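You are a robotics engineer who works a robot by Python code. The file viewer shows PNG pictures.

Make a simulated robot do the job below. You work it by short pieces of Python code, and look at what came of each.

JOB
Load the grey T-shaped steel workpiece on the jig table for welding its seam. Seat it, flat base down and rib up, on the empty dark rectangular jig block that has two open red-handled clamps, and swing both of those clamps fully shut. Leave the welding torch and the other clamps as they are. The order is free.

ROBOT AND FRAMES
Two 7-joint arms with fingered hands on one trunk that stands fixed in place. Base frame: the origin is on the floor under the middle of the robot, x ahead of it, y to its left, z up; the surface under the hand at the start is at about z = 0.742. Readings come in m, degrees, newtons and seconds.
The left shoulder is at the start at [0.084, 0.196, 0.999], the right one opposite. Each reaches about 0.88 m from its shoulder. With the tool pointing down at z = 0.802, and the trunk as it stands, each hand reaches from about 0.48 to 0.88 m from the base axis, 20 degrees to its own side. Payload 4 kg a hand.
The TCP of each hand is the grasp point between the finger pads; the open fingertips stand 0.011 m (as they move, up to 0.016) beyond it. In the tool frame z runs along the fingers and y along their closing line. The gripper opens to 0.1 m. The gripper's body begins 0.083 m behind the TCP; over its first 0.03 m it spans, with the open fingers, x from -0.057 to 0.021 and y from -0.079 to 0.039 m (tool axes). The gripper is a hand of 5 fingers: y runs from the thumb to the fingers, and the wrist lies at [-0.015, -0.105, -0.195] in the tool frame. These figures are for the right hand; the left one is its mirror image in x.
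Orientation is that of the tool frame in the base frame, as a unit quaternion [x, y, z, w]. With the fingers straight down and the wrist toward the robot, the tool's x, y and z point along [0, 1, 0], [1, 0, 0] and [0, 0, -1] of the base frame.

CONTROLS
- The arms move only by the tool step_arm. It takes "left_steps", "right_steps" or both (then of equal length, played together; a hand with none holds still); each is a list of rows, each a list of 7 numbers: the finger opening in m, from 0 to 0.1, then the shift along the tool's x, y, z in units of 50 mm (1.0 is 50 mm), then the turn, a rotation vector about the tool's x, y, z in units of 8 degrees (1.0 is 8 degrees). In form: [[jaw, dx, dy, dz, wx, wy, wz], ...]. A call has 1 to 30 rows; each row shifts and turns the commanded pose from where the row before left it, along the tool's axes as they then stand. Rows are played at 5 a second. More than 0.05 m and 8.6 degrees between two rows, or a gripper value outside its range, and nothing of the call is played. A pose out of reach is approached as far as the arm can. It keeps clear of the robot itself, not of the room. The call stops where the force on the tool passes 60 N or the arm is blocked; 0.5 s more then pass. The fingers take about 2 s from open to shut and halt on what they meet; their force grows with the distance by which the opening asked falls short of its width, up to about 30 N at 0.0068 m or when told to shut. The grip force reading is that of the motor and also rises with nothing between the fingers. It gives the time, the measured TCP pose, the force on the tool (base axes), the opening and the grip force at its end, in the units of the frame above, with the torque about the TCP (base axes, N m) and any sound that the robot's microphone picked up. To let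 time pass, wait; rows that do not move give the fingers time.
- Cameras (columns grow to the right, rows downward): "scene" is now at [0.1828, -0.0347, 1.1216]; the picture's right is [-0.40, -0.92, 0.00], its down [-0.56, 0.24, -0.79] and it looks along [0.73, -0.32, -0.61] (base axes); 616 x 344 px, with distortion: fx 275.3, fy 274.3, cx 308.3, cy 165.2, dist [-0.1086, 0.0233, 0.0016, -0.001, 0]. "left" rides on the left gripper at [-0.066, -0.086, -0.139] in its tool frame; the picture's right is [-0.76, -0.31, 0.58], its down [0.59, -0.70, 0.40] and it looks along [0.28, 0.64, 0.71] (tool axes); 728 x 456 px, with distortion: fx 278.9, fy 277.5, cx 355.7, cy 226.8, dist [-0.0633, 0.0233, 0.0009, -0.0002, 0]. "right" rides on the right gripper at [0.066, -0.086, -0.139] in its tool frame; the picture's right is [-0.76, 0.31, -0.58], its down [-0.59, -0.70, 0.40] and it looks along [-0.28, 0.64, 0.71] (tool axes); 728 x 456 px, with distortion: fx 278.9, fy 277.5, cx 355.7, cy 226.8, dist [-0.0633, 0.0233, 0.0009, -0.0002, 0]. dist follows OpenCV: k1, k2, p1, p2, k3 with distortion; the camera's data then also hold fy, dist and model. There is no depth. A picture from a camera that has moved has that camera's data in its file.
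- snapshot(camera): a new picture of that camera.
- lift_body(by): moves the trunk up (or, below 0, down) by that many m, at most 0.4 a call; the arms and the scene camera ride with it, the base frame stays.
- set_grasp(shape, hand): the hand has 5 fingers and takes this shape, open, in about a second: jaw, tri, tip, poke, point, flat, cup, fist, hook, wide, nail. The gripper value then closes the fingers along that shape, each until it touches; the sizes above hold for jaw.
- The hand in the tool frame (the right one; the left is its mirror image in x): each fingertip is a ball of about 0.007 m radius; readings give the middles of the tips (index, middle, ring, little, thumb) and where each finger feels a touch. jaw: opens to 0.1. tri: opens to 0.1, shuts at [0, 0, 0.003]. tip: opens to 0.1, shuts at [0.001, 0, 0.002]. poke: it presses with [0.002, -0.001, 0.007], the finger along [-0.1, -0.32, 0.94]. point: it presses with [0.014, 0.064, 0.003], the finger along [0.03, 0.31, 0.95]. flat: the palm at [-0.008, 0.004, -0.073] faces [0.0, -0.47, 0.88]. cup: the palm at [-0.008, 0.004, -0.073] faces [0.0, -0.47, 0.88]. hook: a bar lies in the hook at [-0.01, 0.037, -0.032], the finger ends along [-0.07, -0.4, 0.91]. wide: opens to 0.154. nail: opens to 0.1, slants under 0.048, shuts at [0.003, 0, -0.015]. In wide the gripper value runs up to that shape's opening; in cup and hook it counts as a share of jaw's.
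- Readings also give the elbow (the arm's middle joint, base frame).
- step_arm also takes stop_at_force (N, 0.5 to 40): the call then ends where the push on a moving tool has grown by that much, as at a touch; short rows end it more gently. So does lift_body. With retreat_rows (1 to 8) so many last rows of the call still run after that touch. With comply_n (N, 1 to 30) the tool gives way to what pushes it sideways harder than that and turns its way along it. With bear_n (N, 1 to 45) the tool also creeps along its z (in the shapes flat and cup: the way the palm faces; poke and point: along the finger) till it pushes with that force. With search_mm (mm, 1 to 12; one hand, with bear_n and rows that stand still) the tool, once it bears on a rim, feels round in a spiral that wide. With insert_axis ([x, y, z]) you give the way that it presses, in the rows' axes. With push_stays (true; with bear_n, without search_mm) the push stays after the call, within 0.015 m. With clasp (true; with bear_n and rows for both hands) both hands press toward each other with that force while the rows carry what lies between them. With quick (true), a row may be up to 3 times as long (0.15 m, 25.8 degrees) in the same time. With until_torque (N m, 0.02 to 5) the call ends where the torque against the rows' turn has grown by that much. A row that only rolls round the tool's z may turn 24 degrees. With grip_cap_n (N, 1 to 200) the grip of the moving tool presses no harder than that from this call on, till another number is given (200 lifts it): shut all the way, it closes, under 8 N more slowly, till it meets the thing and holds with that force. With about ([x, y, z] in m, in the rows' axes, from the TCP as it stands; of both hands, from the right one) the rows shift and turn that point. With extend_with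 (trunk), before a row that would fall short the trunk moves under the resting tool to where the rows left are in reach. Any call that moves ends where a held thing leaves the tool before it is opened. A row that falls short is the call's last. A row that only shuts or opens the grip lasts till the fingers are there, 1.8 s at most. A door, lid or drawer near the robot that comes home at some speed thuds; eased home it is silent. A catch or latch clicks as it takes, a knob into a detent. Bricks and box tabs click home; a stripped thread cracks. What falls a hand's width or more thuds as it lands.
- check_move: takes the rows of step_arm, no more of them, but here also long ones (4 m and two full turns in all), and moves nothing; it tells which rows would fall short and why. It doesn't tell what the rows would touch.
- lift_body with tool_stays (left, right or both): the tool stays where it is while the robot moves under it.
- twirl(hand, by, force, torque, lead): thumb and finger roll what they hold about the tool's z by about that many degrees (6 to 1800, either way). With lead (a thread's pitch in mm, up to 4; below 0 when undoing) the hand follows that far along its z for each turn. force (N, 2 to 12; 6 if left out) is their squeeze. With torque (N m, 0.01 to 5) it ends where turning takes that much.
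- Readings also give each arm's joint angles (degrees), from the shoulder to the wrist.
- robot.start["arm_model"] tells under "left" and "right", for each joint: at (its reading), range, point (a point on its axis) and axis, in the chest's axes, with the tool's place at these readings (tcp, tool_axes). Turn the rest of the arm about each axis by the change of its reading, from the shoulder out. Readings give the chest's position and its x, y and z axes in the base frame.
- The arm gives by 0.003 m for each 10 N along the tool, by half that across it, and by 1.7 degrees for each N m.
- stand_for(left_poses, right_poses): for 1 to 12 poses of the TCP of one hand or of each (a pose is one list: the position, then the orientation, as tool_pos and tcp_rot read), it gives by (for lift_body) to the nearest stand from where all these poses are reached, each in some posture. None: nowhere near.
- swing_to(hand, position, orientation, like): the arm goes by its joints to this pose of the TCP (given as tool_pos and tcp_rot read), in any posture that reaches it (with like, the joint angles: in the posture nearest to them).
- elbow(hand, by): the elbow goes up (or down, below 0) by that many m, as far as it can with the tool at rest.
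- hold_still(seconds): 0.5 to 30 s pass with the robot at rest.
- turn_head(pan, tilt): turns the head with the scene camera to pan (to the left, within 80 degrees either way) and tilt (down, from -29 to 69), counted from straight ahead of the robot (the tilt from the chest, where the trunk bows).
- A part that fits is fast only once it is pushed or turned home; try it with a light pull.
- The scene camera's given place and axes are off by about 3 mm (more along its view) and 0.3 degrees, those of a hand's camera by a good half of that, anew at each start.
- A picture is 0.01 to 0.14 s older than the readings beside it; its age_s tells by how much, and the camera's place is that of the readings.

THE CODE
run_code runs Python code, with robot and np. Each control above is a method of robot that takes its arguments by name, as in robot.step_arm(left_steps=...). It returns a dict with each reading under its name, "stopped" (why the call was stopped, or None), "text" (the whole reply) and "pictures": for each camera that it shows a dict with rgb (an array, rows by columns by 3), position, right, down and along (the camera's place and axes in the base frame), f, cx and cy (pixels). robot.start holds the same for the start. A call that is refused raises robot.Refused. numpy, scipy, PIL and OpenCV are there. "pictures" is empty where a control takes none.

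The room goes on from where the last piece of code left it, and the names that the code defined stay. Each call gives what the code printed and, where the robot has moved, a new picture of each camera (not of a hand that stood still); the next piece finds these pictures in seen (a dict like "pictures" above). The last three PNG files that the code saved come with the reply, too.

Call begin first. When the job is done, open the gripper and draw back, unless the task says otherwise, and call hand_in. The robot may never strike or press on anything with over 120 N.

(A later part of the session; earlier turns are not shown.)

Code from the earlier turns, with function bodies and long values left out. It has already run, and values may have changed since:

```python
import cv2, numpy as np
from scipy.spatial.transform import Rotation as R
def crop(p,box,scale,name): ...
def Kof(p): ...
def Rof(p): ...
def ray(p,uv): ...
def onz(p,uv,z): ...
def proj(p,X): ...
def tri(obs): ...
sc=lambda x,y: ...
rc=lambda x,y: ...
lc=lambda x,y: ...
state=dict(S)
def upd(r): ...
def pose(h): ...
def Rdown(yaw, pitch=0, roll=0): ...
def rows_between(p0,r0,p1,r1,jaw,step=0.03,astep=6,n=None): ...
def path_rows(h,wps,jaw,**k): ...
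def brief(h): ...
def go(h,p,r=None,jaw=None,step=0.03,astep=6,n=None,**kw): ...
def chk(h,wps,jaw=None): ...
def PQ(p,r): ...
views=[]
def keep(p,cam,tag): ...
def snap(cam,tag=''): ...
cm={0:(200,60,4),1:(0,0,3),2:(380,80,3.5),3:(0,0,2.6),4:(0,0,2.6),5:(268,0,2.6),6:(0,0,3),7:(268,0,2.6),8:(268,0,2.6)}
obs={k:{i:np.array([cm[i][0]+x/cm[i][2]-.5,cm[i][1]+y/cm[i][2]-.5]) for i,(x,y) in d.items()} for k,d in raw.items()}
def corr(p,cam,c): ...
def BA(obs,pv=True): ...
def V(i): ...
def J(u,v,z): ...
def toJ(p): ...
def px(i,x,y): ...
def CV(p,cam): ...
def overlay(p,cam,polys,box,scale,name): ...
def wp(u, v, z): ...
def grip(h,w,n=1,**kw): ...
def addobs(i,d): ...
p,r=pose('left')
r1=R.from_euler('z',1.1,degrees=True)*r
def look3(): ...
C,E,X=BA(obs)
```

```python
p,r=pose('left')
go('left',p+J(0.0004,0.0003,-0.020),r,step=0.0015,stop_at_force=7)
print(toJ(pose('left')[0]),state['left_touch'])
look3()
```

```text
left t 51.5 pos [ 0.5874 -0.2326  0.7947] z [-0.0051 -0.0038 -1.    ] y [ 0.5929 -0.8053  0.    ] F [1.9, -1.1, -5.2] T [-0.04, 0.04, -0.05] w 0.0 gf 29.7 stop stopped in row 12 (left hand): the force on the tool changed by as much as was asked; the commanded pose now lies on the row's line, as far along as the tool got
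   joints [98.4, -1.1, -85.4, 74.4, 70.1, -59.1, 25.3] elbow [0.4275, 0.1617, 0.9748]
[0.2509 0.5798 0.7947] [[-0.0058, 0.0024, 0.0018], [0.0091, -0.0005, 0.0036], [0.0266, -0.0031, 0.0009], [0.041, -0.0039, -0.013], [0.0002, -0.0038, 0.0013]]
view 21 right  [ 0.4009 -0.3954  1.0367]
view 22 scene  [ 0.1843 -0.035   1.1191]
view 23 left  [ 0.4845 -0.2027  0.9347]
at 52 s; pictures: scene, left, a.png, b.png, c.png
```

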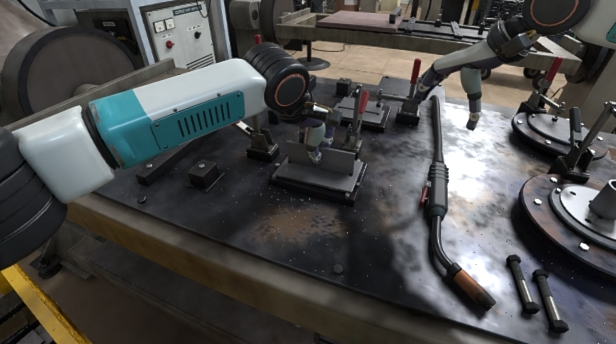

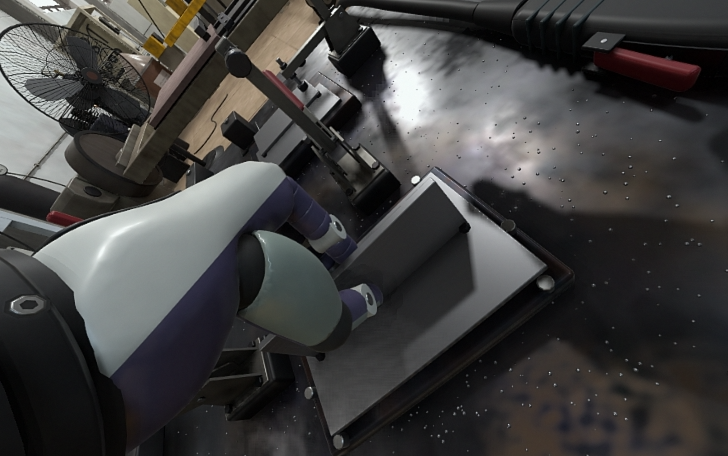

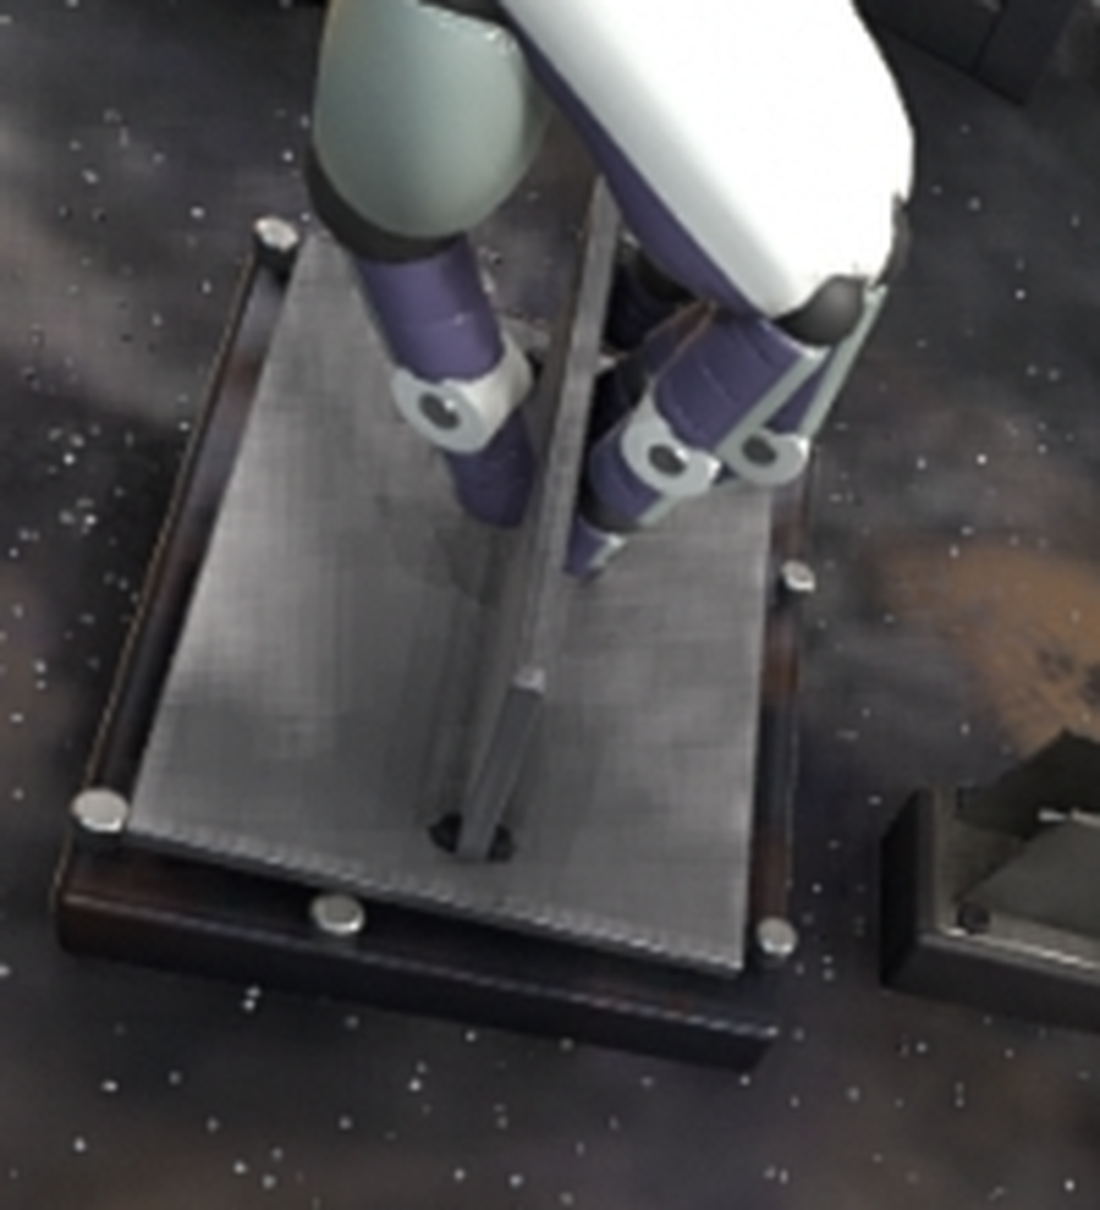

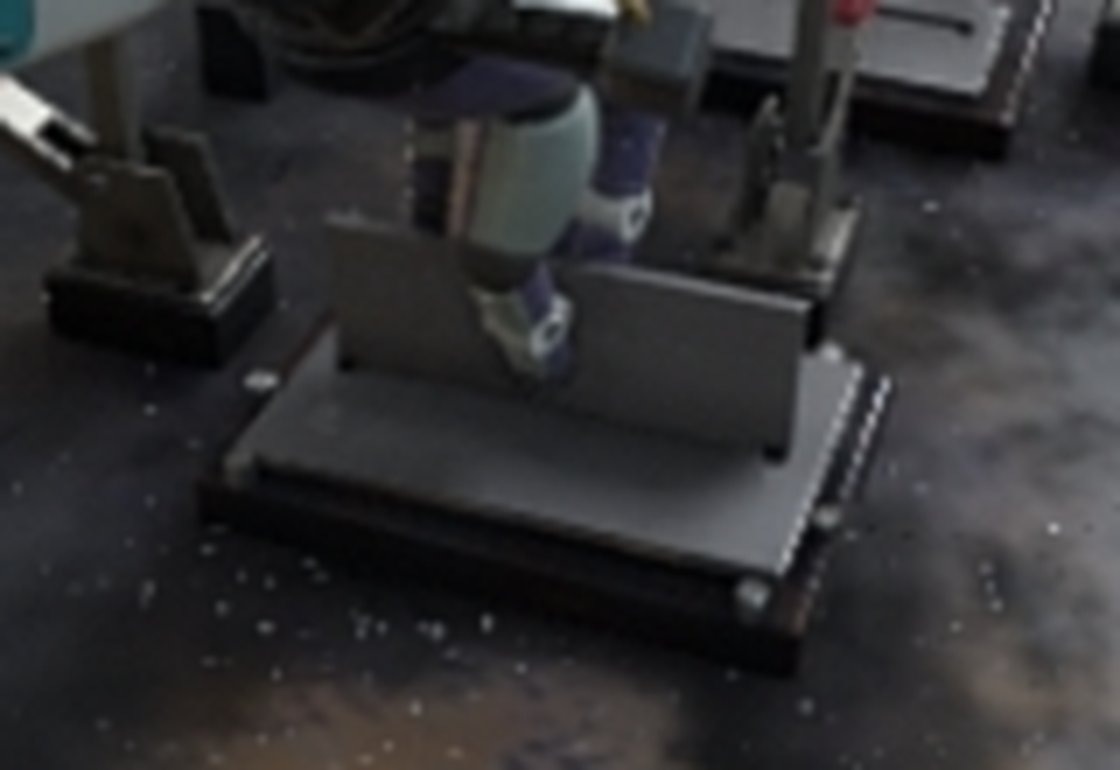

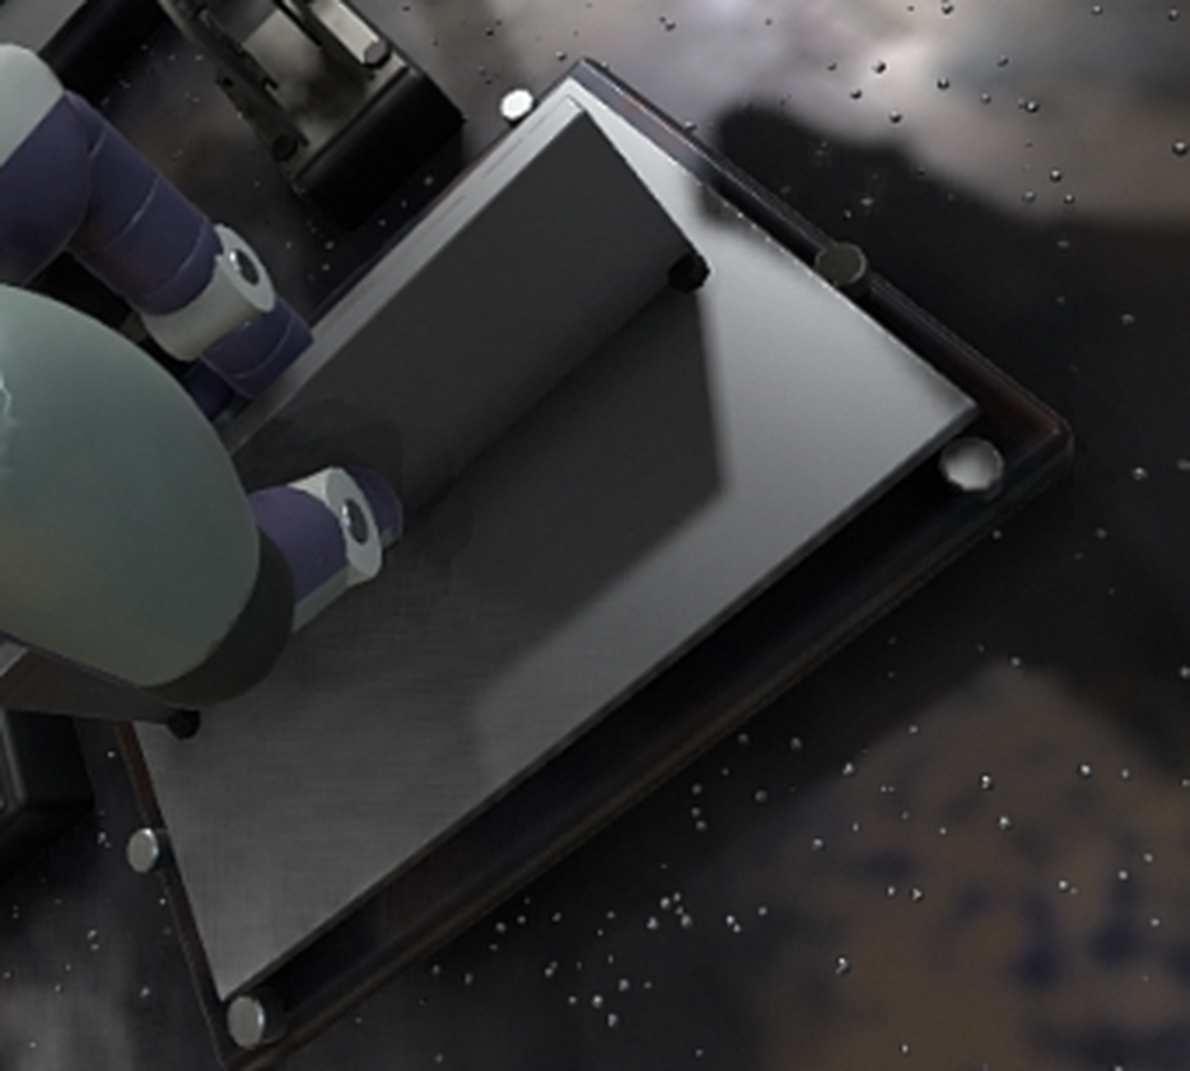

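```python
addobs(21,{'pFL':(276,234),'pFR':(100,808),'pR':(337,914),'pBR':(776,935),'pBL':(797,575),'tFL':(309,236),'tFR':(127,827),'tBR':(741,966),'tribR':(530,682)})
addobs(22,{'pFR':(752,592),'pR':(824,515),'pL':(261,380),'tFR':(778,573),'tBR':(860,370),'tribR':(808,305)})
addobs(23,{'pFL':(246,1020),'pFR':(971,463),'pR':(841,264),'pL':(143,849),'pBR':(517,104),'tFL':(221,1002),'tFR':(977,405),'tBR':(569,78),'tribR':(578,103)})
C,E,X=BA(obs)
for k in X:
    if k[0] in 'pt': print(k,toJ(X[k]),{i:float(np.round(np.linalg.norm(proj(V(i),X[k])[0]-uv),1)) for i,uv in obs[k].items() if i>20})
# pin diameter
for i,a,b in((23,(942,450),(1001,476)),(21,(73,805),(127,811)),(21,(311,911),(363,917))):
    print(np.linalg.norm(onz(V(i),px(i,*a),.769)-onz(V(i),px(i,*b),.769)))
```

```text
cost 78.56035934600354 560
scene [-1.5924 -4.493   5.9517] [-0.4777  0.0859  0.128 ]
left [-0.2111 -0.3876  3.5711] [-0.1037 -0.0637 -0.2128]
right [ 0.115   1.534  -4.1519] [ 0.0779 -0.0753  0.0423]
pFL [0.3255 0.524  0.7696] {21: 0.2, 23: 0.1}
pL [0.3362 0.5597 0.769 ] {22: 0.1, 23: 0.1}
pBL [0.2809 0.6347 0.7694] {21: 0.2}
pBR [0.1814 0.6349 0.7693] {21: 0.1, 23: 0.2}
pR [0.1657 0.5596 0.7696] {21: 0.5, 22: 0.3, 23: 0.0}
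pFR [0.1761 0.5243 0.7694] {21: 0.4, 22: 0.1, 23: 0.2}
trig [0.0368 0.6111 0.768 ] {}
tFL [0.331  0.5291 0.7676] {21: 0.1, 23: 0.0}
tFR [0.1704 0.5286 0.7745] {21: 0.3, 22: 0.3, 23: 0.2}
tBR [0.1706 0.6278 0.772 ] {21: 0.1, 22: 0.6, 23: 0.2}
tribR [0.1818 0.5789 0.8234] {21: 0.5, 22: 0.8, 23: 0.3}
0.007943465371580504
0.007089719474808191
0.0077969187698181406
at 52 s; pictures: none, as the robot has not moved
```

```python
p,r=pose('left')
go('left',p+J(0.0004,0.0014,0.0003),r,n=3,stop_at_force=8)
print(toJ(pose('left')[0]))
p,r=pose('left')
go('left',p+J(0,0,-0.008),r,step=0.001,stop_at_force=8)
print(toJ(pose('left')[0]),state['left_touch'])
look3()
```

```text
left t 53.1 pos [ 0.5868 -0.2335  0.7956] z [ 0.  0. -1.] y [ 0.5944 -0.8042  0.    ] F [0.9, 0.3, -8.0] T [0.02, -0.02, -0.03] w 0.0 gf 29.8 stop None
   joints [98.5, -1.0, -85.4, 74.7, 69.8, -59.2, 25.7] elbow [0.4275, 0.1617, 0.9748]
[0.2498 0.58   0.7956]
left t 55.1 pos [ 0.587  -0.2357  0.7917] z [-0.0006 -0.0044 -1.    ] y [ 0.5944 -0.8041  0.0032] F [1.7, 2.1, -1.2] T [-0.01, -0.01, -0.05] w 0.0 gf 29.8 stop None
   joints [98.0, -1.3, -85.6, 74.2, 69.4, -58.7, 25.5] elbow [0.4264, 0.1579, 0.971]
[0.2484 0.5817 0.7917] [[-0.0051, 0.0021, 0.0017], [0.0097, -0.0001, 0.0045], [0.0271, -0.0033, 0.0008], None, [0.0006, -0.0046, 0.0047]]
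view 24 right  [ 0.4004 -0.3953  1.037 ]
view 25 scene  [ 0.184  -0.0348  1.1193]
view 26 left  [ 0.4839 -0.2051  0.9304]
at 55 s; pictures: scene, left, a.png, b.png, c.png
```

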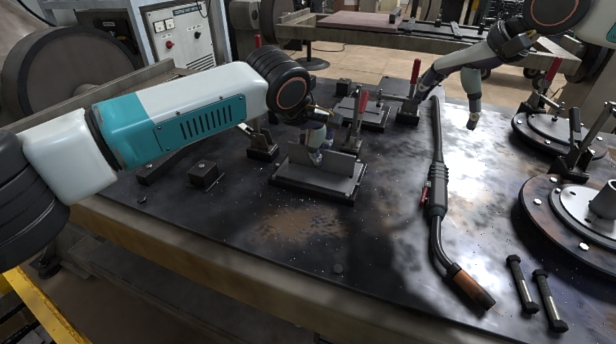

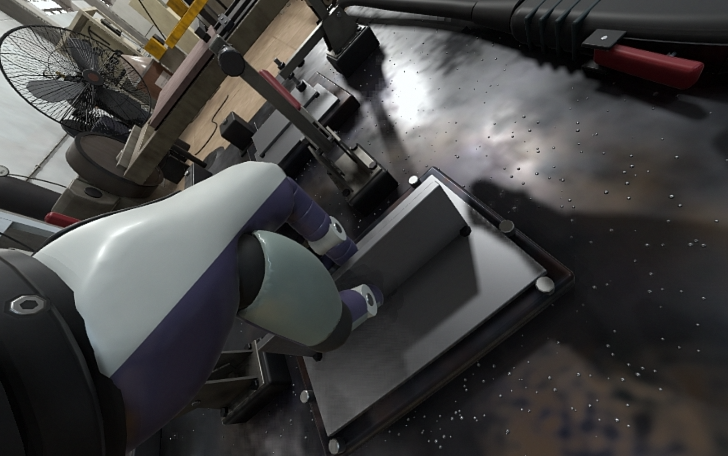

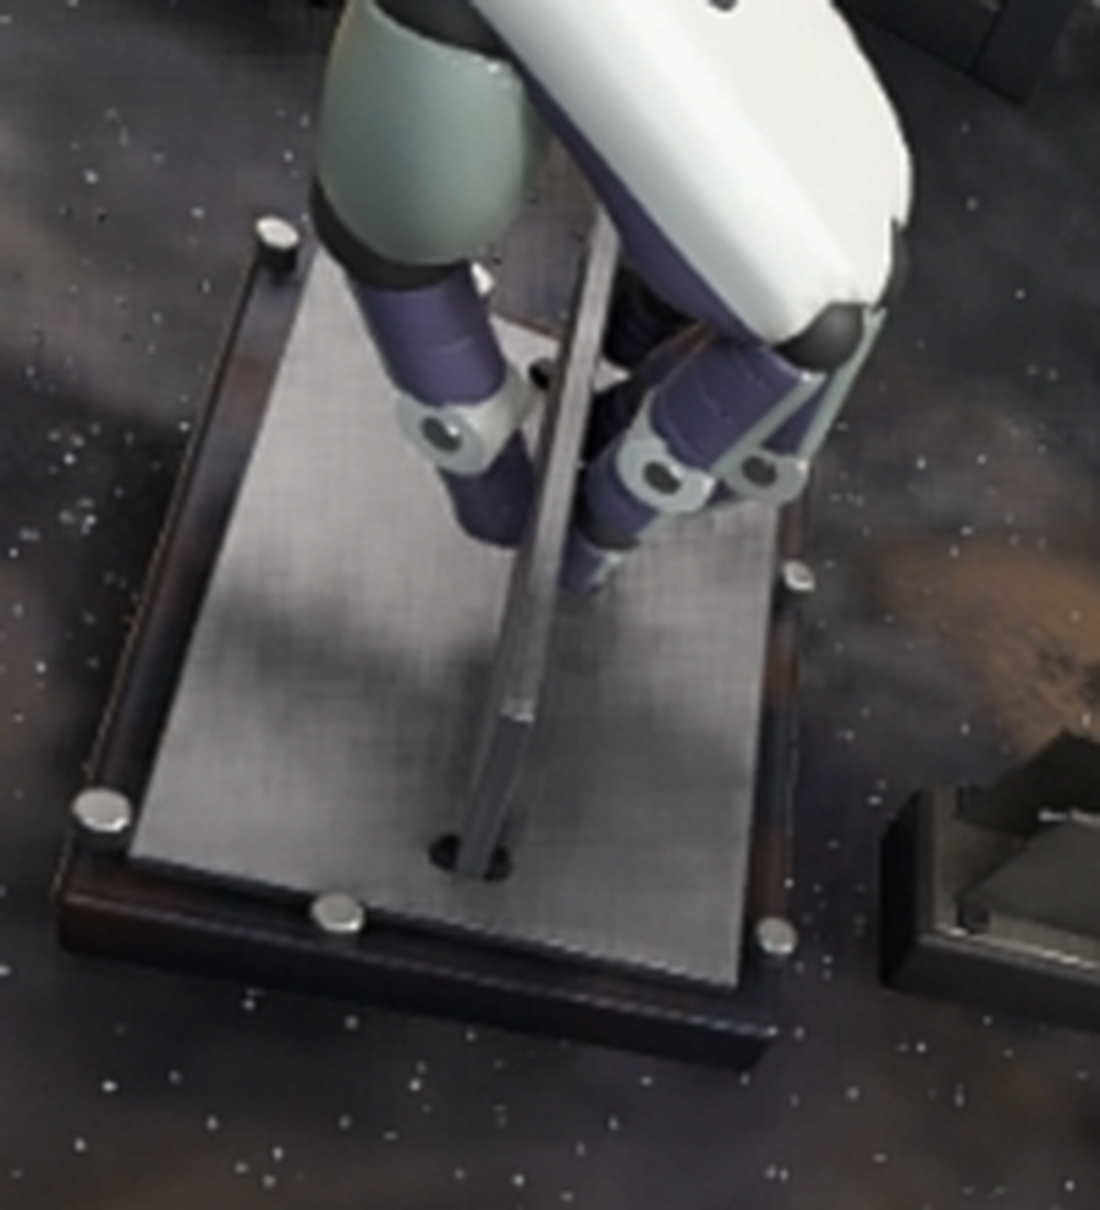

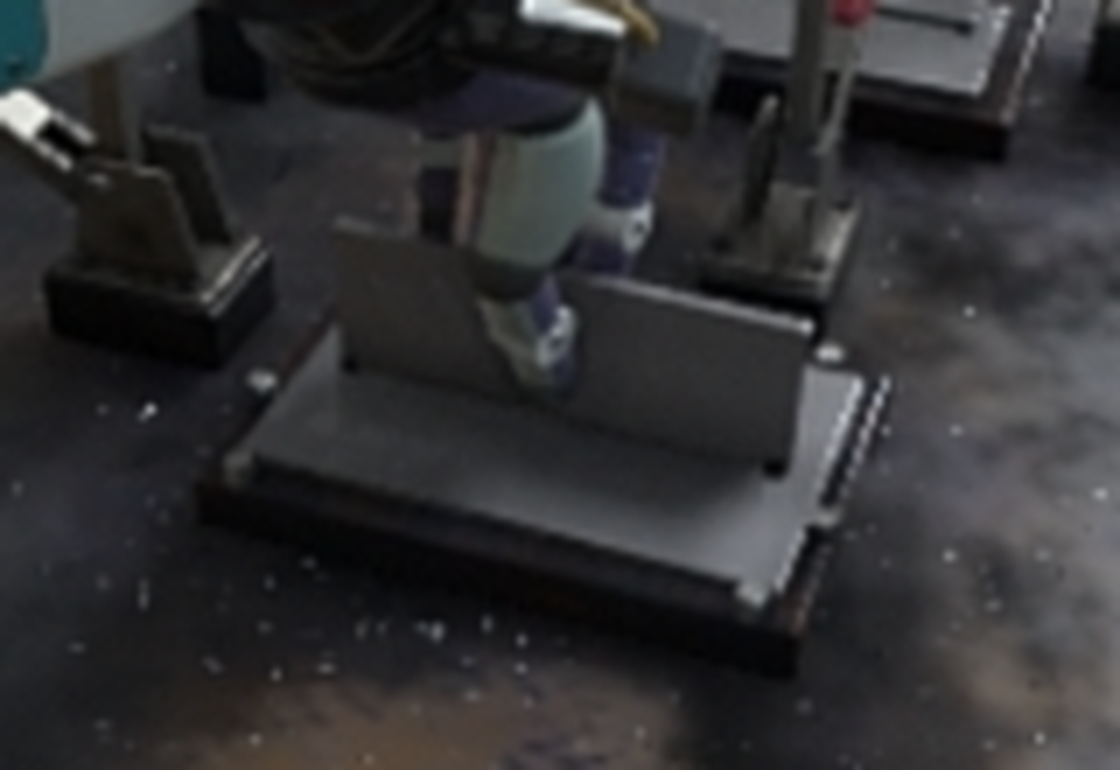

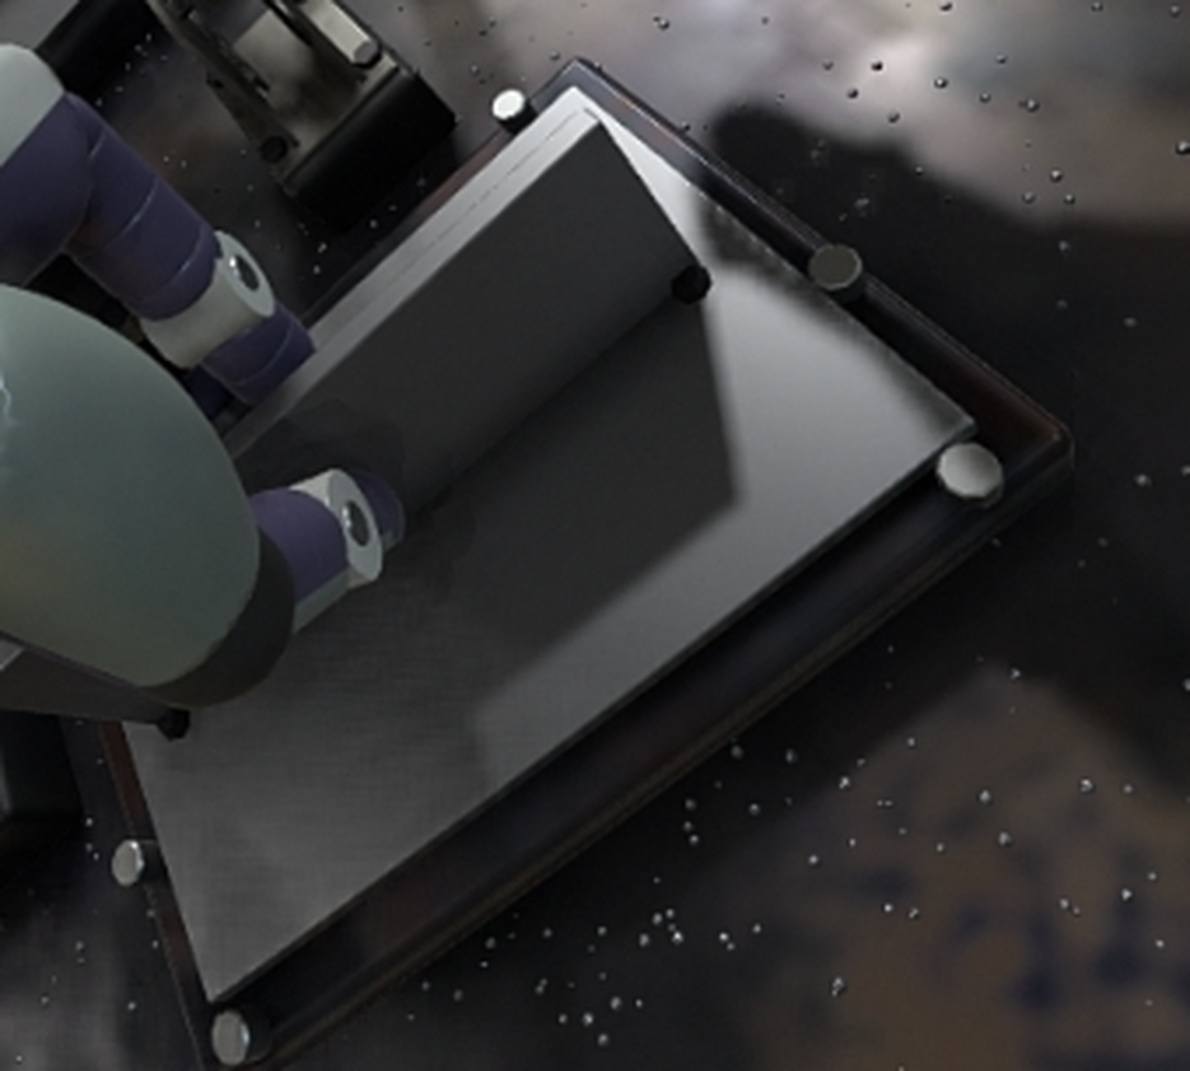

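```python
addobs(24,{'pFL':(277,234),'pFR':(101,808),'pR':(338,913),'pBR':(776,935),'pBL':(797,575),'uFR':(130,854),'uBR':(737,986),'uribR':(517,714)})
addobs(26,{'pFL':(230,1036),'pFR':(968,471),'pR':(835,267),'pL':(129,861),'pBR':(509,104),'uFR':(974,421),'uBR':(573,85),'uribR':(593,116)})
C,E,X=BA(obs)
for k in X:
    if k[0] in 'u': print(k,toJ(X[k]),{i:float(np.round(np.linalg.norm(proj(V(i),X[k])[0]-uv),1)) for i,uv in obs[k].items() if i>20})
print('FL on z',toJ(onz(V(26),px(26,213,1003),X['uFR'][2])))
p,r=pose('left')
go('left',p+J(0,0,-0.002),r,step=0.0007,stop_at_force=6)
grip('left',0.012,n=2)
grip('left',0.04,n=2)
print(state.get('left_touch'))
look3()
```

```text
cost 82.12455976051584 604
scene [-1.5817 -4.4486  5.784 ] [-0.4773  0.0992  0.1267]
left [-0.1545 -0.4262  3.4135] [-0.1062 -0.0571 -0.2169]
right [ 0.1862  1.6973 -4.2292] [ 0.0734 -0.0577  0.0475]
uFR [0.1699 0.5293 0.7673] {24: 0.1, 26: 0.1}
uBR [0.1689 0.6287 0.7668] {24: 0.1, 26: 0.1}
uribR [0.1796 0.5784 0.8175] {24: 0.3, 26: 0.1}
FL on z [0.3285 0.5305 0.7673]
left t 56.0 pos [ 0.5871 -0.2358  0.7915] z [ 0.0038 -0.0051 -1.    ] y [ 0.5929 -0.8053  0.0063] F [2.8, 0.9, 1.2] T [0.04, 0.0, -0.02] w 0.0 gf 30.1 stop None
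   joints [97.9, -1.4, -85.5, 74.0, 69.4, -58.6, 25.2] elbow [0.4264, 0.1579, 0.971]
left t 58.6 pos [ 0.5886 -0.2364  0.7922] z [ 0.0019 -0.0057 -1.    ] y [ 0.5929 -0.8053  0.0057] F [-0.8, -0.3, 0.6] T [-0.07, 0.0, -0.02] w 0.013 gf 0.0 stop None
   joints [97.9, -1.4, -85.3, 74.0, 69.3, -58.7, 25.2] elbow [0.4271, 0.1574, 0.97]
left t 60.7 pos [ 0.5884 -0.236   0.7921] z [ 0.0038 -0.0051 -1.    ] y [ 0.5929 -0.8053  0.0063] F [1.0, -0.7, -0.9] T [0.01, 0.01, 0.04] w 0.0378 gf 0.0 stop None
   joints [97.8, -1.3, -85.3, 74.0, 69.3, -58.8, 25.1] elbow [0.4271, 0.1574, 0.97]
[[-0.006, 0.0022, 0.0026], [0.0104, -0.0013, 0.0036], [0.0281, -0.0029, 0.0013], [0.0408, -0.0053, -0.0138], [0.0015, -0.0042, 0.0031]]
view 27 right  [ 0.3995 -0.397   1.0369]
view 28 scene  [ 0.1838 -0.0349  1.1193]
view 29 left  [ 0.484  -0.2043  0.929 ]
at 61 s; pictures: scene, left, a.png, b.png, c.png
```

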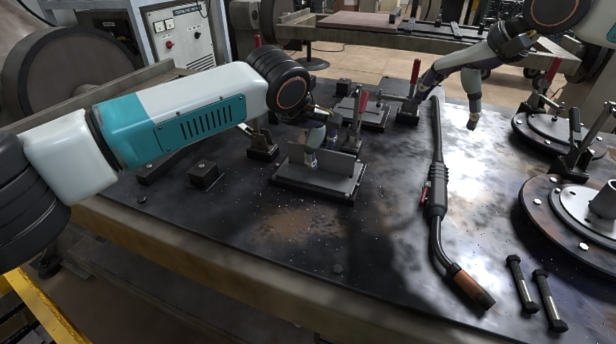

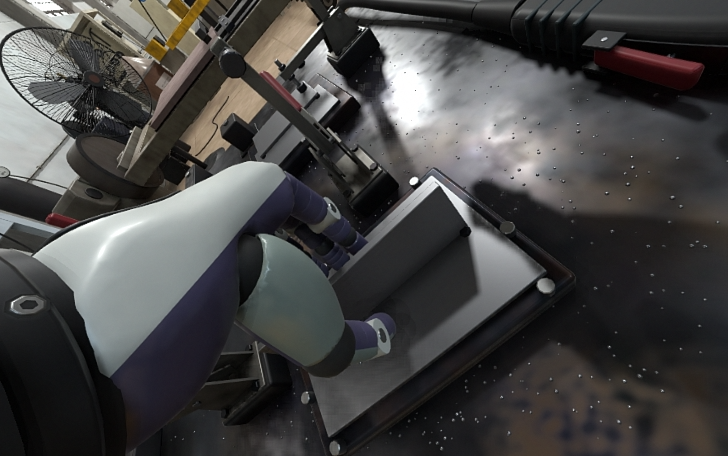

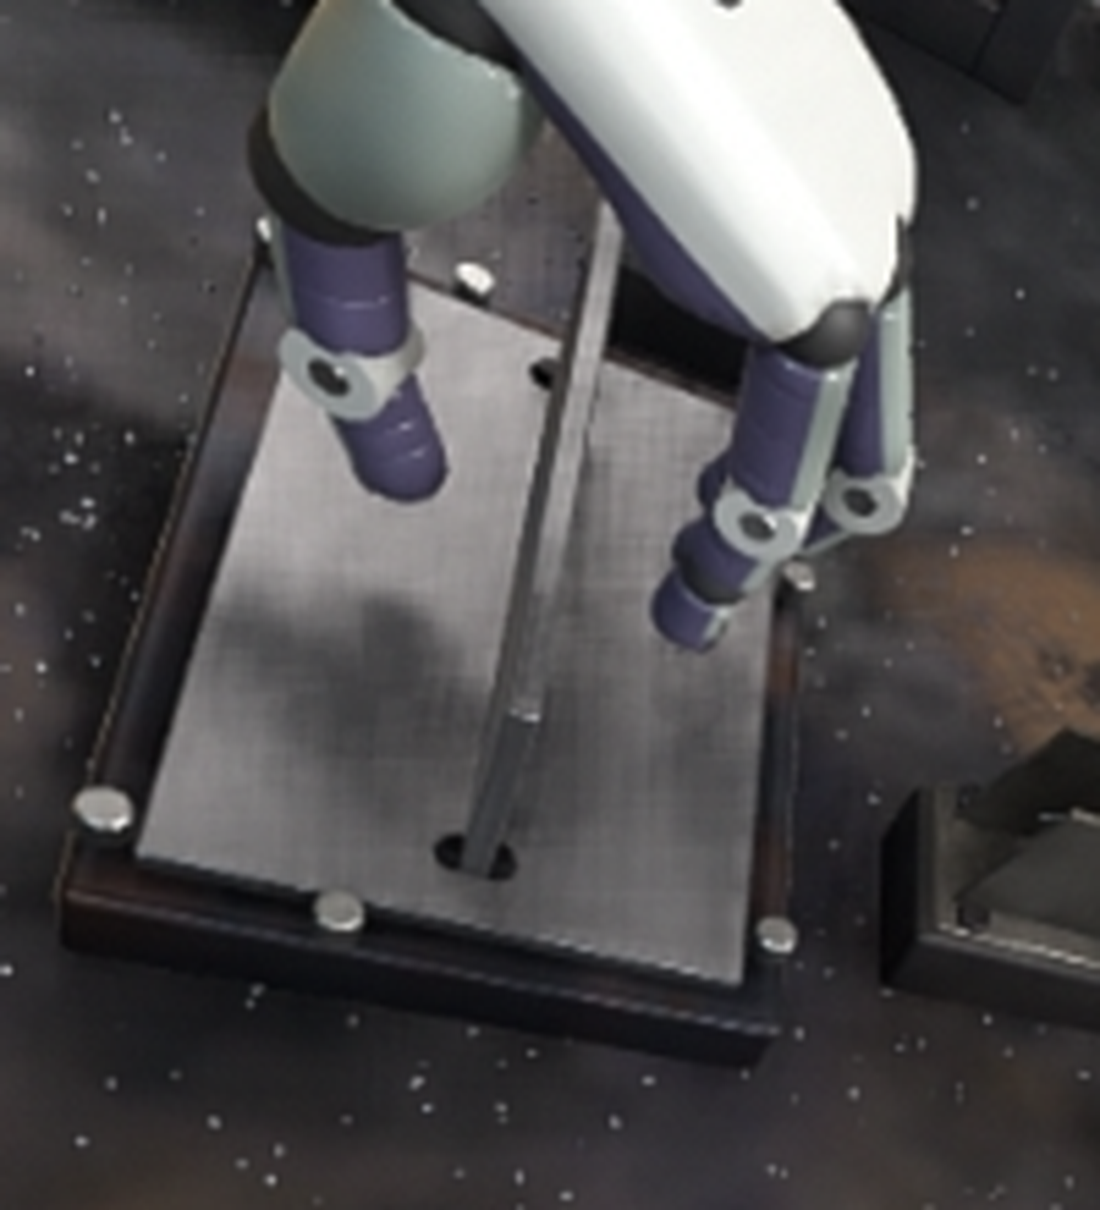

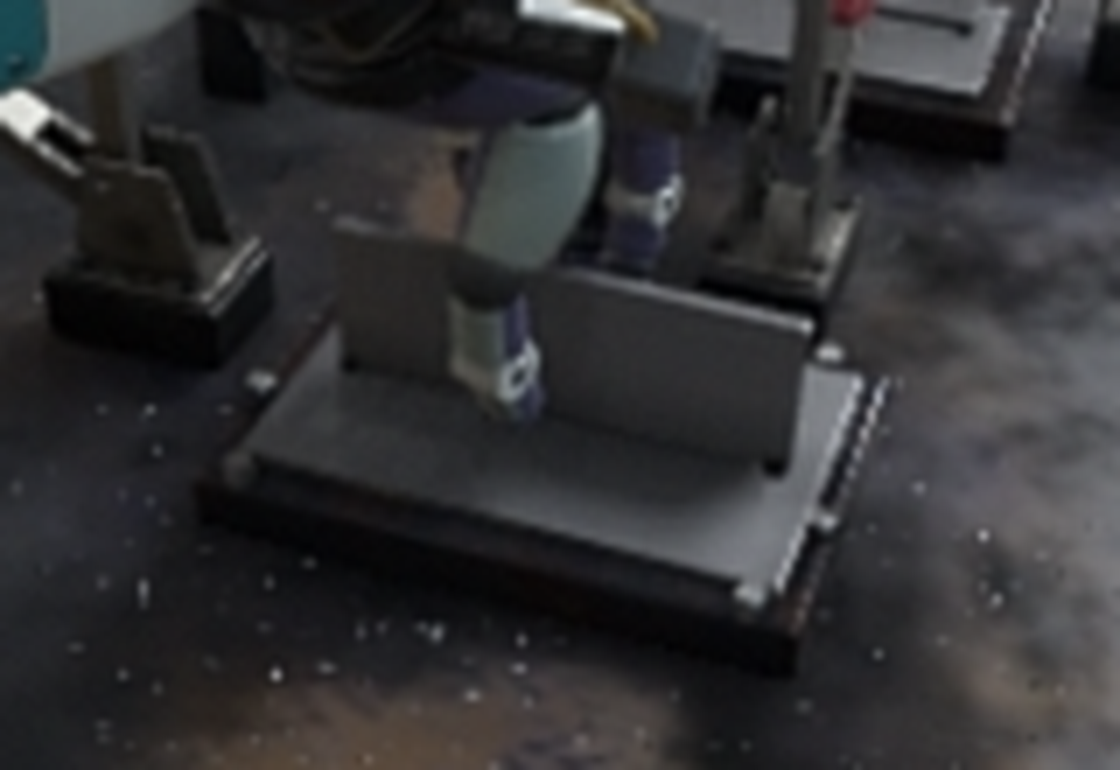

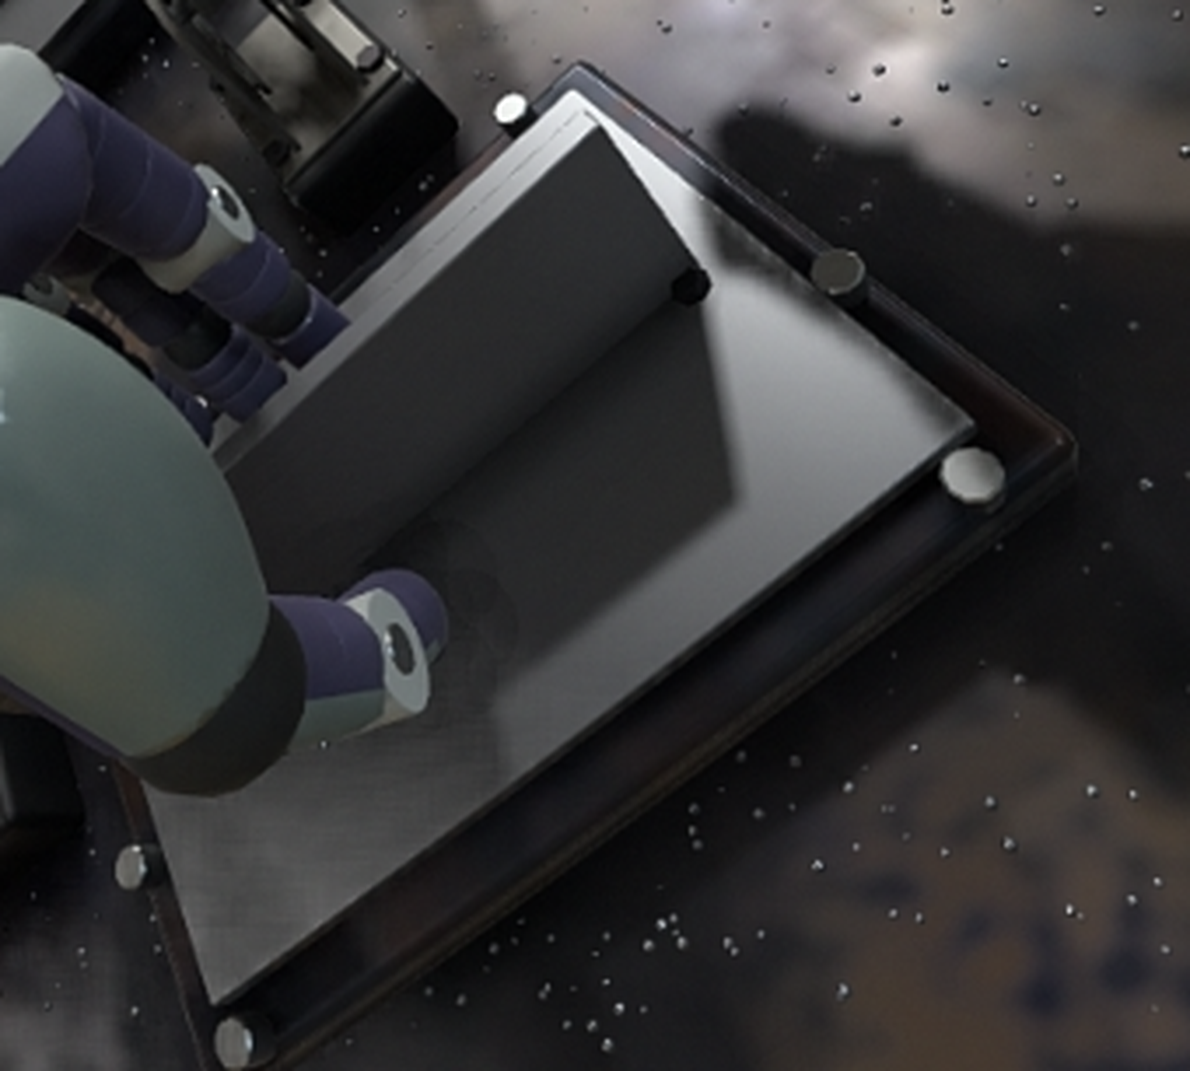

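```python
state.pop('left_touch',None)
def upd(r):
    for h in('left','right'): 
        if h+'_tool_pos' in r: state.pop(h+'_touch',None)
    for k,v in r.items():
        if k not in('pictures',): state[k]=v
    return r
p,r=pose('left')
go('left',p+J(0,0,0.06),r,step=0.01,stop_at_force=6)
go('left',J(0.27,0.55,0.96),Rdown(-45),step=0.02)
chk('left',[(J(0.56,0.52,0.93),Rdown(-45))])
go('left',J(0.45,0.52,0.96),Rdown(-45),step=0.025)
go('left',J(0.56,0.52,0.92),Rdown(-45),step=0.025,stop_at_force=6)
v=snap('left','A1'); crop(v,(300,60,640,360),3.5,'a.png'); cm[len(views)-1]=(300,60,3.5)
v=snap('right','B1'); crop(v,(100,0,440,300),3.5,'b.png'); cm[len(views)-1]=(100,0,3.5)
```

```text
left t 63.6 pos [ 0.5891 -0.2349  0.8461] z [-0.0057 -0.0019 -1.    ] y [ 0.5914 -0.8064 -0.0019] F [0.2, 0.2, -0.6] T [0.0, -0.02, 0.01] w 0.0378 gf 0.1 stop None
   joints [104.4, -1.7, -84.5, 73.1, 76.1, -61.4, 24.2] elbow [0.4282, 0.1562, 1.0086]
left t 65.6 pos [ 0.5791 -0.1981  0.9583] z [ 0.0045 -0.0003 -1.    ] y [ 0.7106 -0.7036  0.0034] F [0.1, -0.3, 0.5] T [-0.03, 0.02, -0.02] w 0.0378 gf 0.1 stop None
   joints [115.6, 2.6, -80.4, 78.1, 80.3, -71.3, 34.3] elbow [0.4168, 0.1785, 1.0816]
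6 every row is in reach
left fingertips at the last pose, as now bent (base frame): [[0.779, 0.004, 0.927], [0.791, 0.016, 0.927], [0.803, 0.028, 0.931], [0.814, 0.036, 0.943], [0.744, 0.047, 0.928]]
left t 67.7 pos [ 0.6881 -0.0505  0.9591] z [ 0.0071 -0.0014 -1.    ] y [ 0.703  -0.7112  0.006 ] F [0.1, -0.3, -0.1] T [-0.03, -0.01, 0.01] w 0.0378 gf 0.1 stop None
   joints [110.5, 15.2, -75.8, 67.3, 85.9, -71.2, 8.0] elbow [0.4206, 0.2572, 1.0537]
left t 72.8 pos [0.7608 0.0288 0.922 ] z [-0.0034  0.0029 -1.    ] y [ 0.7106 -0.7036 -0.0045] F [-0.9, 0.0, 0.3] T [0.0, -0.01, 0.0] w 0.0378 gf 0.0 stop None
   joints [106.7, 13.8, -72.7, 46.7, 88.2, -70.4, -13.0] elbow [0.4218, 0.251, 1.0353]
view 30 left A1 [0.6551 0.0414 1.0615]
view 31 right B1 [ 0.3996 -0.3968  1.0371]
at 73 s; pictures: scene, left, a.png, b.png
```

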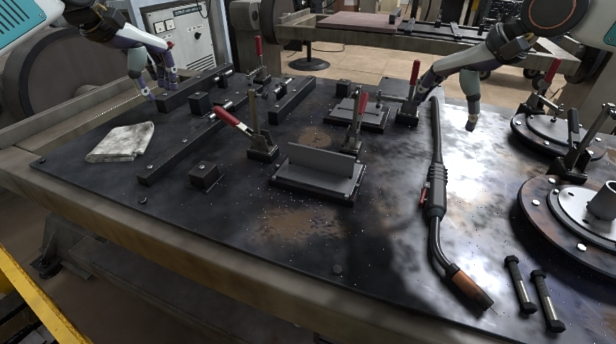

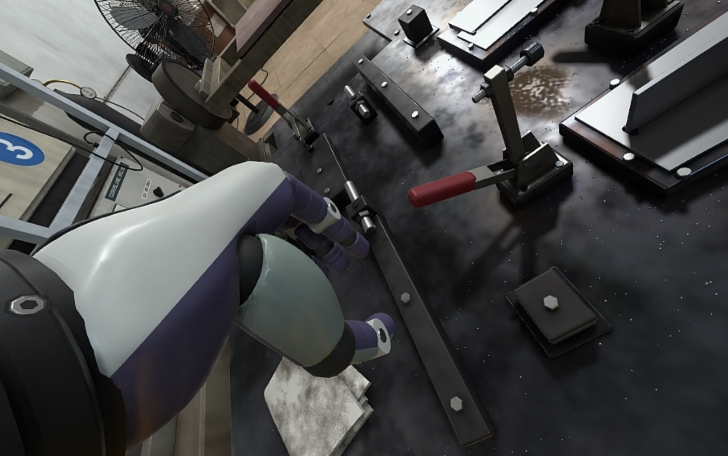

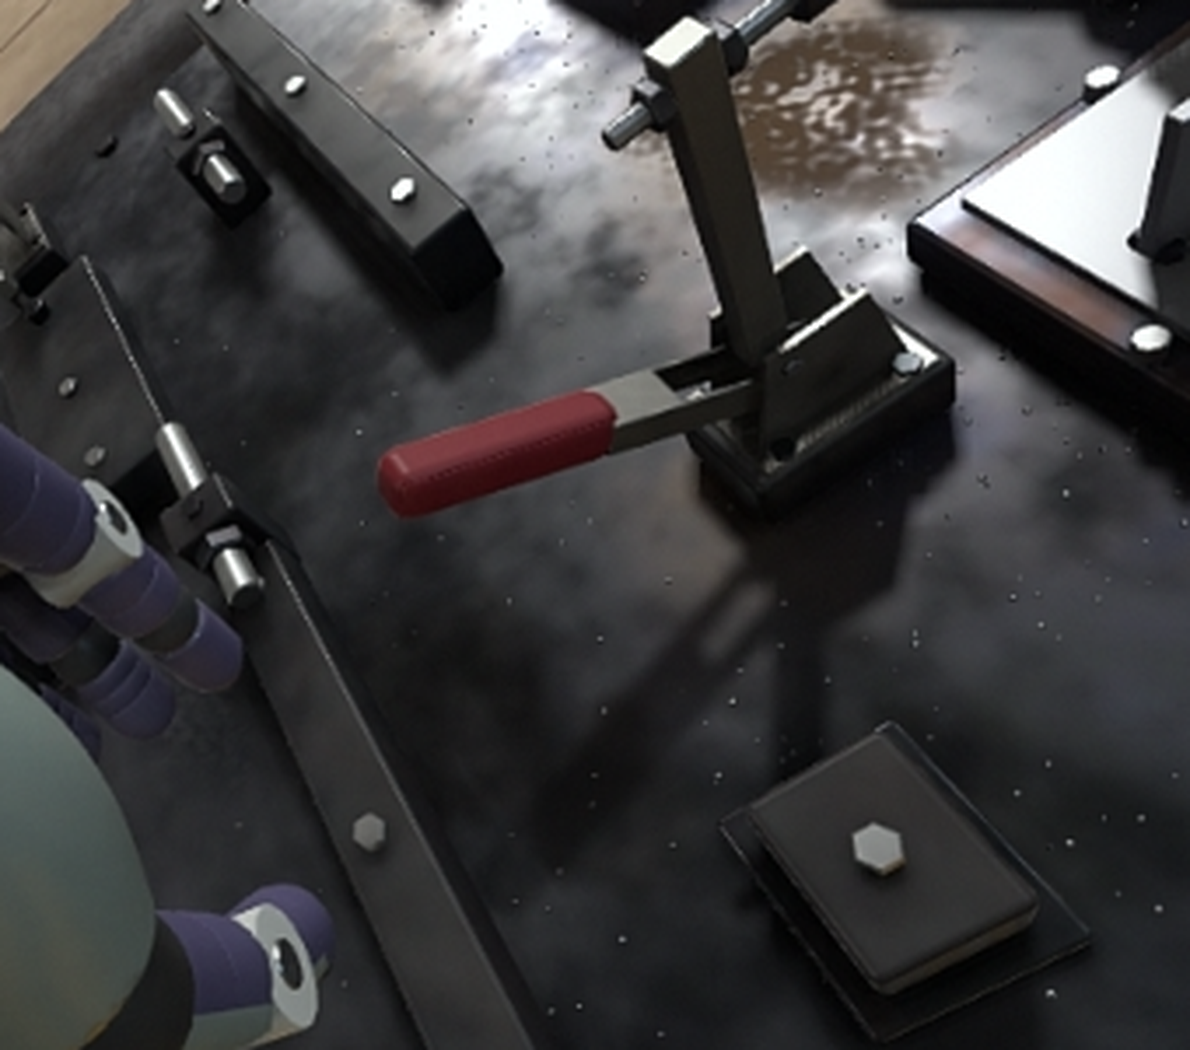

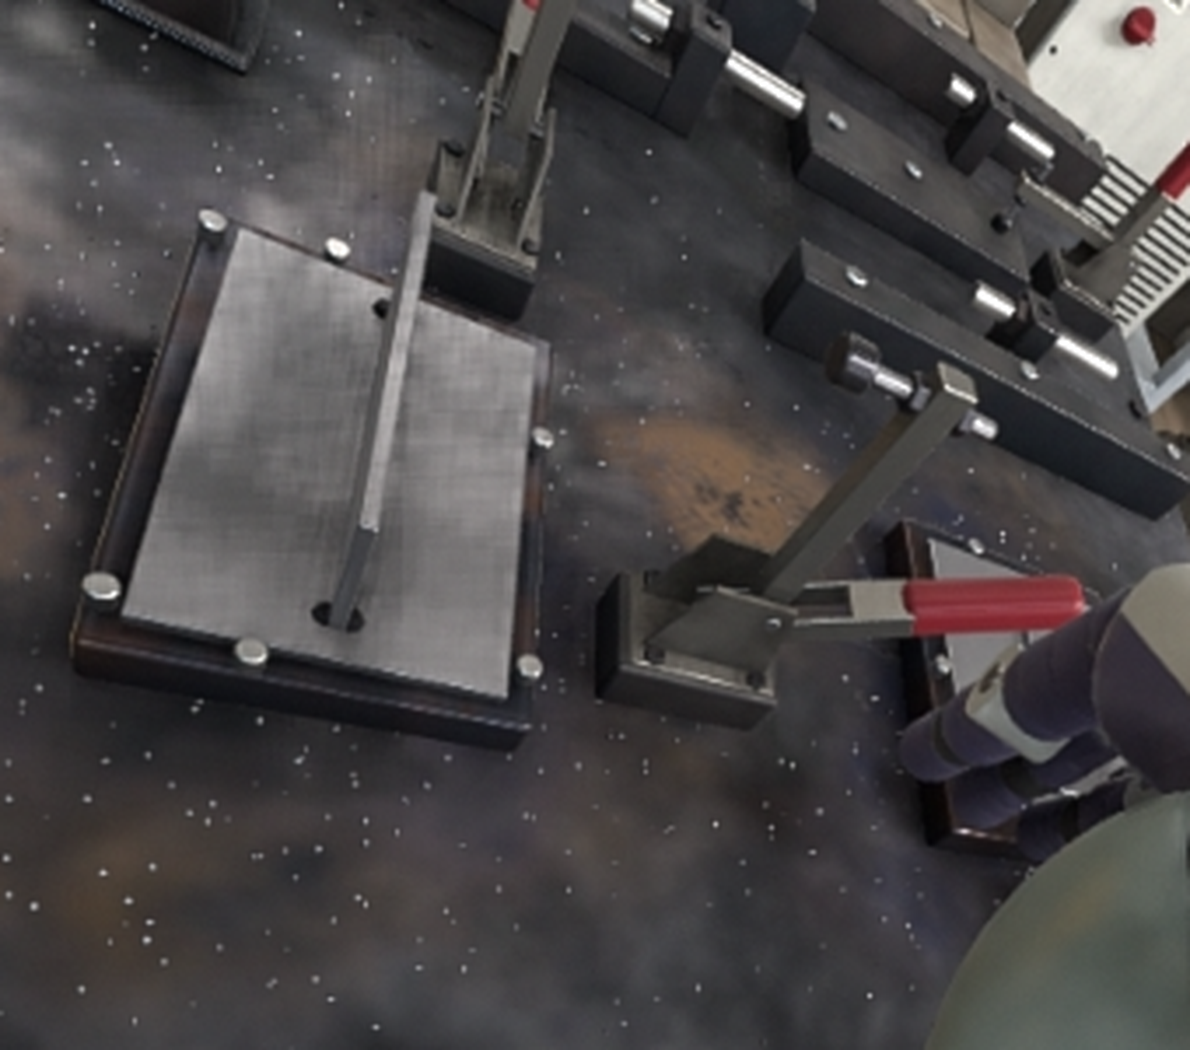

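```python
addobs(30,{'pL':(1150,338),'pBL':(1102,77),'b1':(403,189),'b2':(294,85),'b4':(878,846),'hAtip':(398,485),'hAroot':(603,422),'armA':(680,42),'Apiv':(793,366)})
addobs(2,{'Apiv':(440,411)})
addobs(22,{'Apiv':(97,181)})
addobs(31,{'pFL':(211,220),'pL':(336,247),'pBL':(542,436),'pBR':(530,665),'pR':(251,651),'pFR':(100,585),'Bpiv':(774,623),'hBroot':(910,607),'armB':(957,382),
  'fFL':(240,227),'fFR':(123,614),'fBR':(506,694),'fBL':(534,348)})
addobs(30,{'fBL':(963,201)})
addobs(29,{'pFL':(233,1041),'pFR':(972,475),'pR':(838,271),'pL':(132,865),'pBR':(511,108),'fFL':(216,1004),'fFR':(974,423),'fBR':(573,88)})
addobs(6,{'Bpiv':(622,489)});addobs(4,{'Bpiv':(913,466)});addobs(15,{'Bpiv':(765,708)})
C,E,X=BA(obs)
for k in X:
    if k[0] in 'ABhaf': print(k,toJ(X[k]),{i:float(np.round(np.linalg.norm(proj(V(i),X[k])[0]-uv),1)) for i,uv in obs[k].items()})
# handle width
def wid(i,a,b,P):
    o,d1=ray(V(i),px(i,*a));_,d2=ray(V(i),px(i,*b));return np.arccos(d1@d2)*np.linalg.norm(P-o)
print(wid(8,(661,110),(710,108),X['hBtip']),wid(31,(1000,579),(1000,630),(X['hBtip']+X['hBroot'])/2),wid(30,(480,418),(500,487),(X['hAtip']+X['hAroot'])/2),wid(2,(220,320),(208,366),(X['hAtip']+X['hAroot'])/2))
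```

```text
cost 99.95955553391549 694
scene [-1.9282 -4.5724  5.8467] [-0.528   0.1378  0.1254]
left [-0.1606 -0.5111  3.7347] [-0.1047 -0.0157 -0.1824]
right [ 0.1658  1.7147 -3.9935] [ 0.0228 -0.0426  0.0685]
hAtip [0.5111 0.6071 0.8486] {0: 0.5, 1: 1.3, 2: 0.5, 30: 0.4}
hAroot [0.4563 0.6067 0.8183] {0: 0.3, 1: 0.6, 2: 0.7, 4: 1.2, 30: 1.4}
armA [0.4079 0.6076 0.9074] {0: 0.7, 1: 0.7, 2: 0.7, 30: 0.7}
hBtip [0.2105 0.81   0.8503] {0: 0.1, 1: 0.1, 3: 1.3, 4: 0.9, 5: 0.7, 6: 0.3, 7: 0.1, 8: 0.3}
hBroot [0.2091 0.7556 0.8203] {0: 1.0, 1: 0.9, 3: 1.4, 4: 0.7, 5: 1.0, 6: 1.4, 7: 3.3, 8: 1.5, 31: 1.0}
armB [0.2115 0.7067 0.9072] {0: 2.1, 1: 0.7, 3: 0.5, 4: 0.4, 6: 0.4, 8: 0.2, 31: 0.5}
hCtip [0.1051 0.9123 0.919 ] {3: 0.6, 5: 1.1, 6: 0.3}
hCroot [0.1034 0.9136 0.8519] {3: 1.1, 5: 1.9, 6: 0.5}
Apiv [0.408  0.5948 0.8018] {30: 0.2, 2: 0.2, 22: 0.1}
Bpiv [0.1982 0.708  0.8018] {31: 0.1, 6: 0.2, 4: 0.3, 15: 0.7}
fFL [0.3288 0.5316 0.7664] {31: 0.8, 29: 0.3}
fFR [0.17   0.5302 0.7661] {31: 0.1, 29: 0.1}
fBR [0.1693 0.6292 0.7667] {31: 0.1, 29: 0.1}
fBL [0.3281 0.6305 0.7656] {31: 0.2, 30: 0.2}
0.017992375686315756 0.01863985583598976 0.01997145531196018 0.01805233866285999
at 73 s; pictures: none, as the robot has not moved
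```

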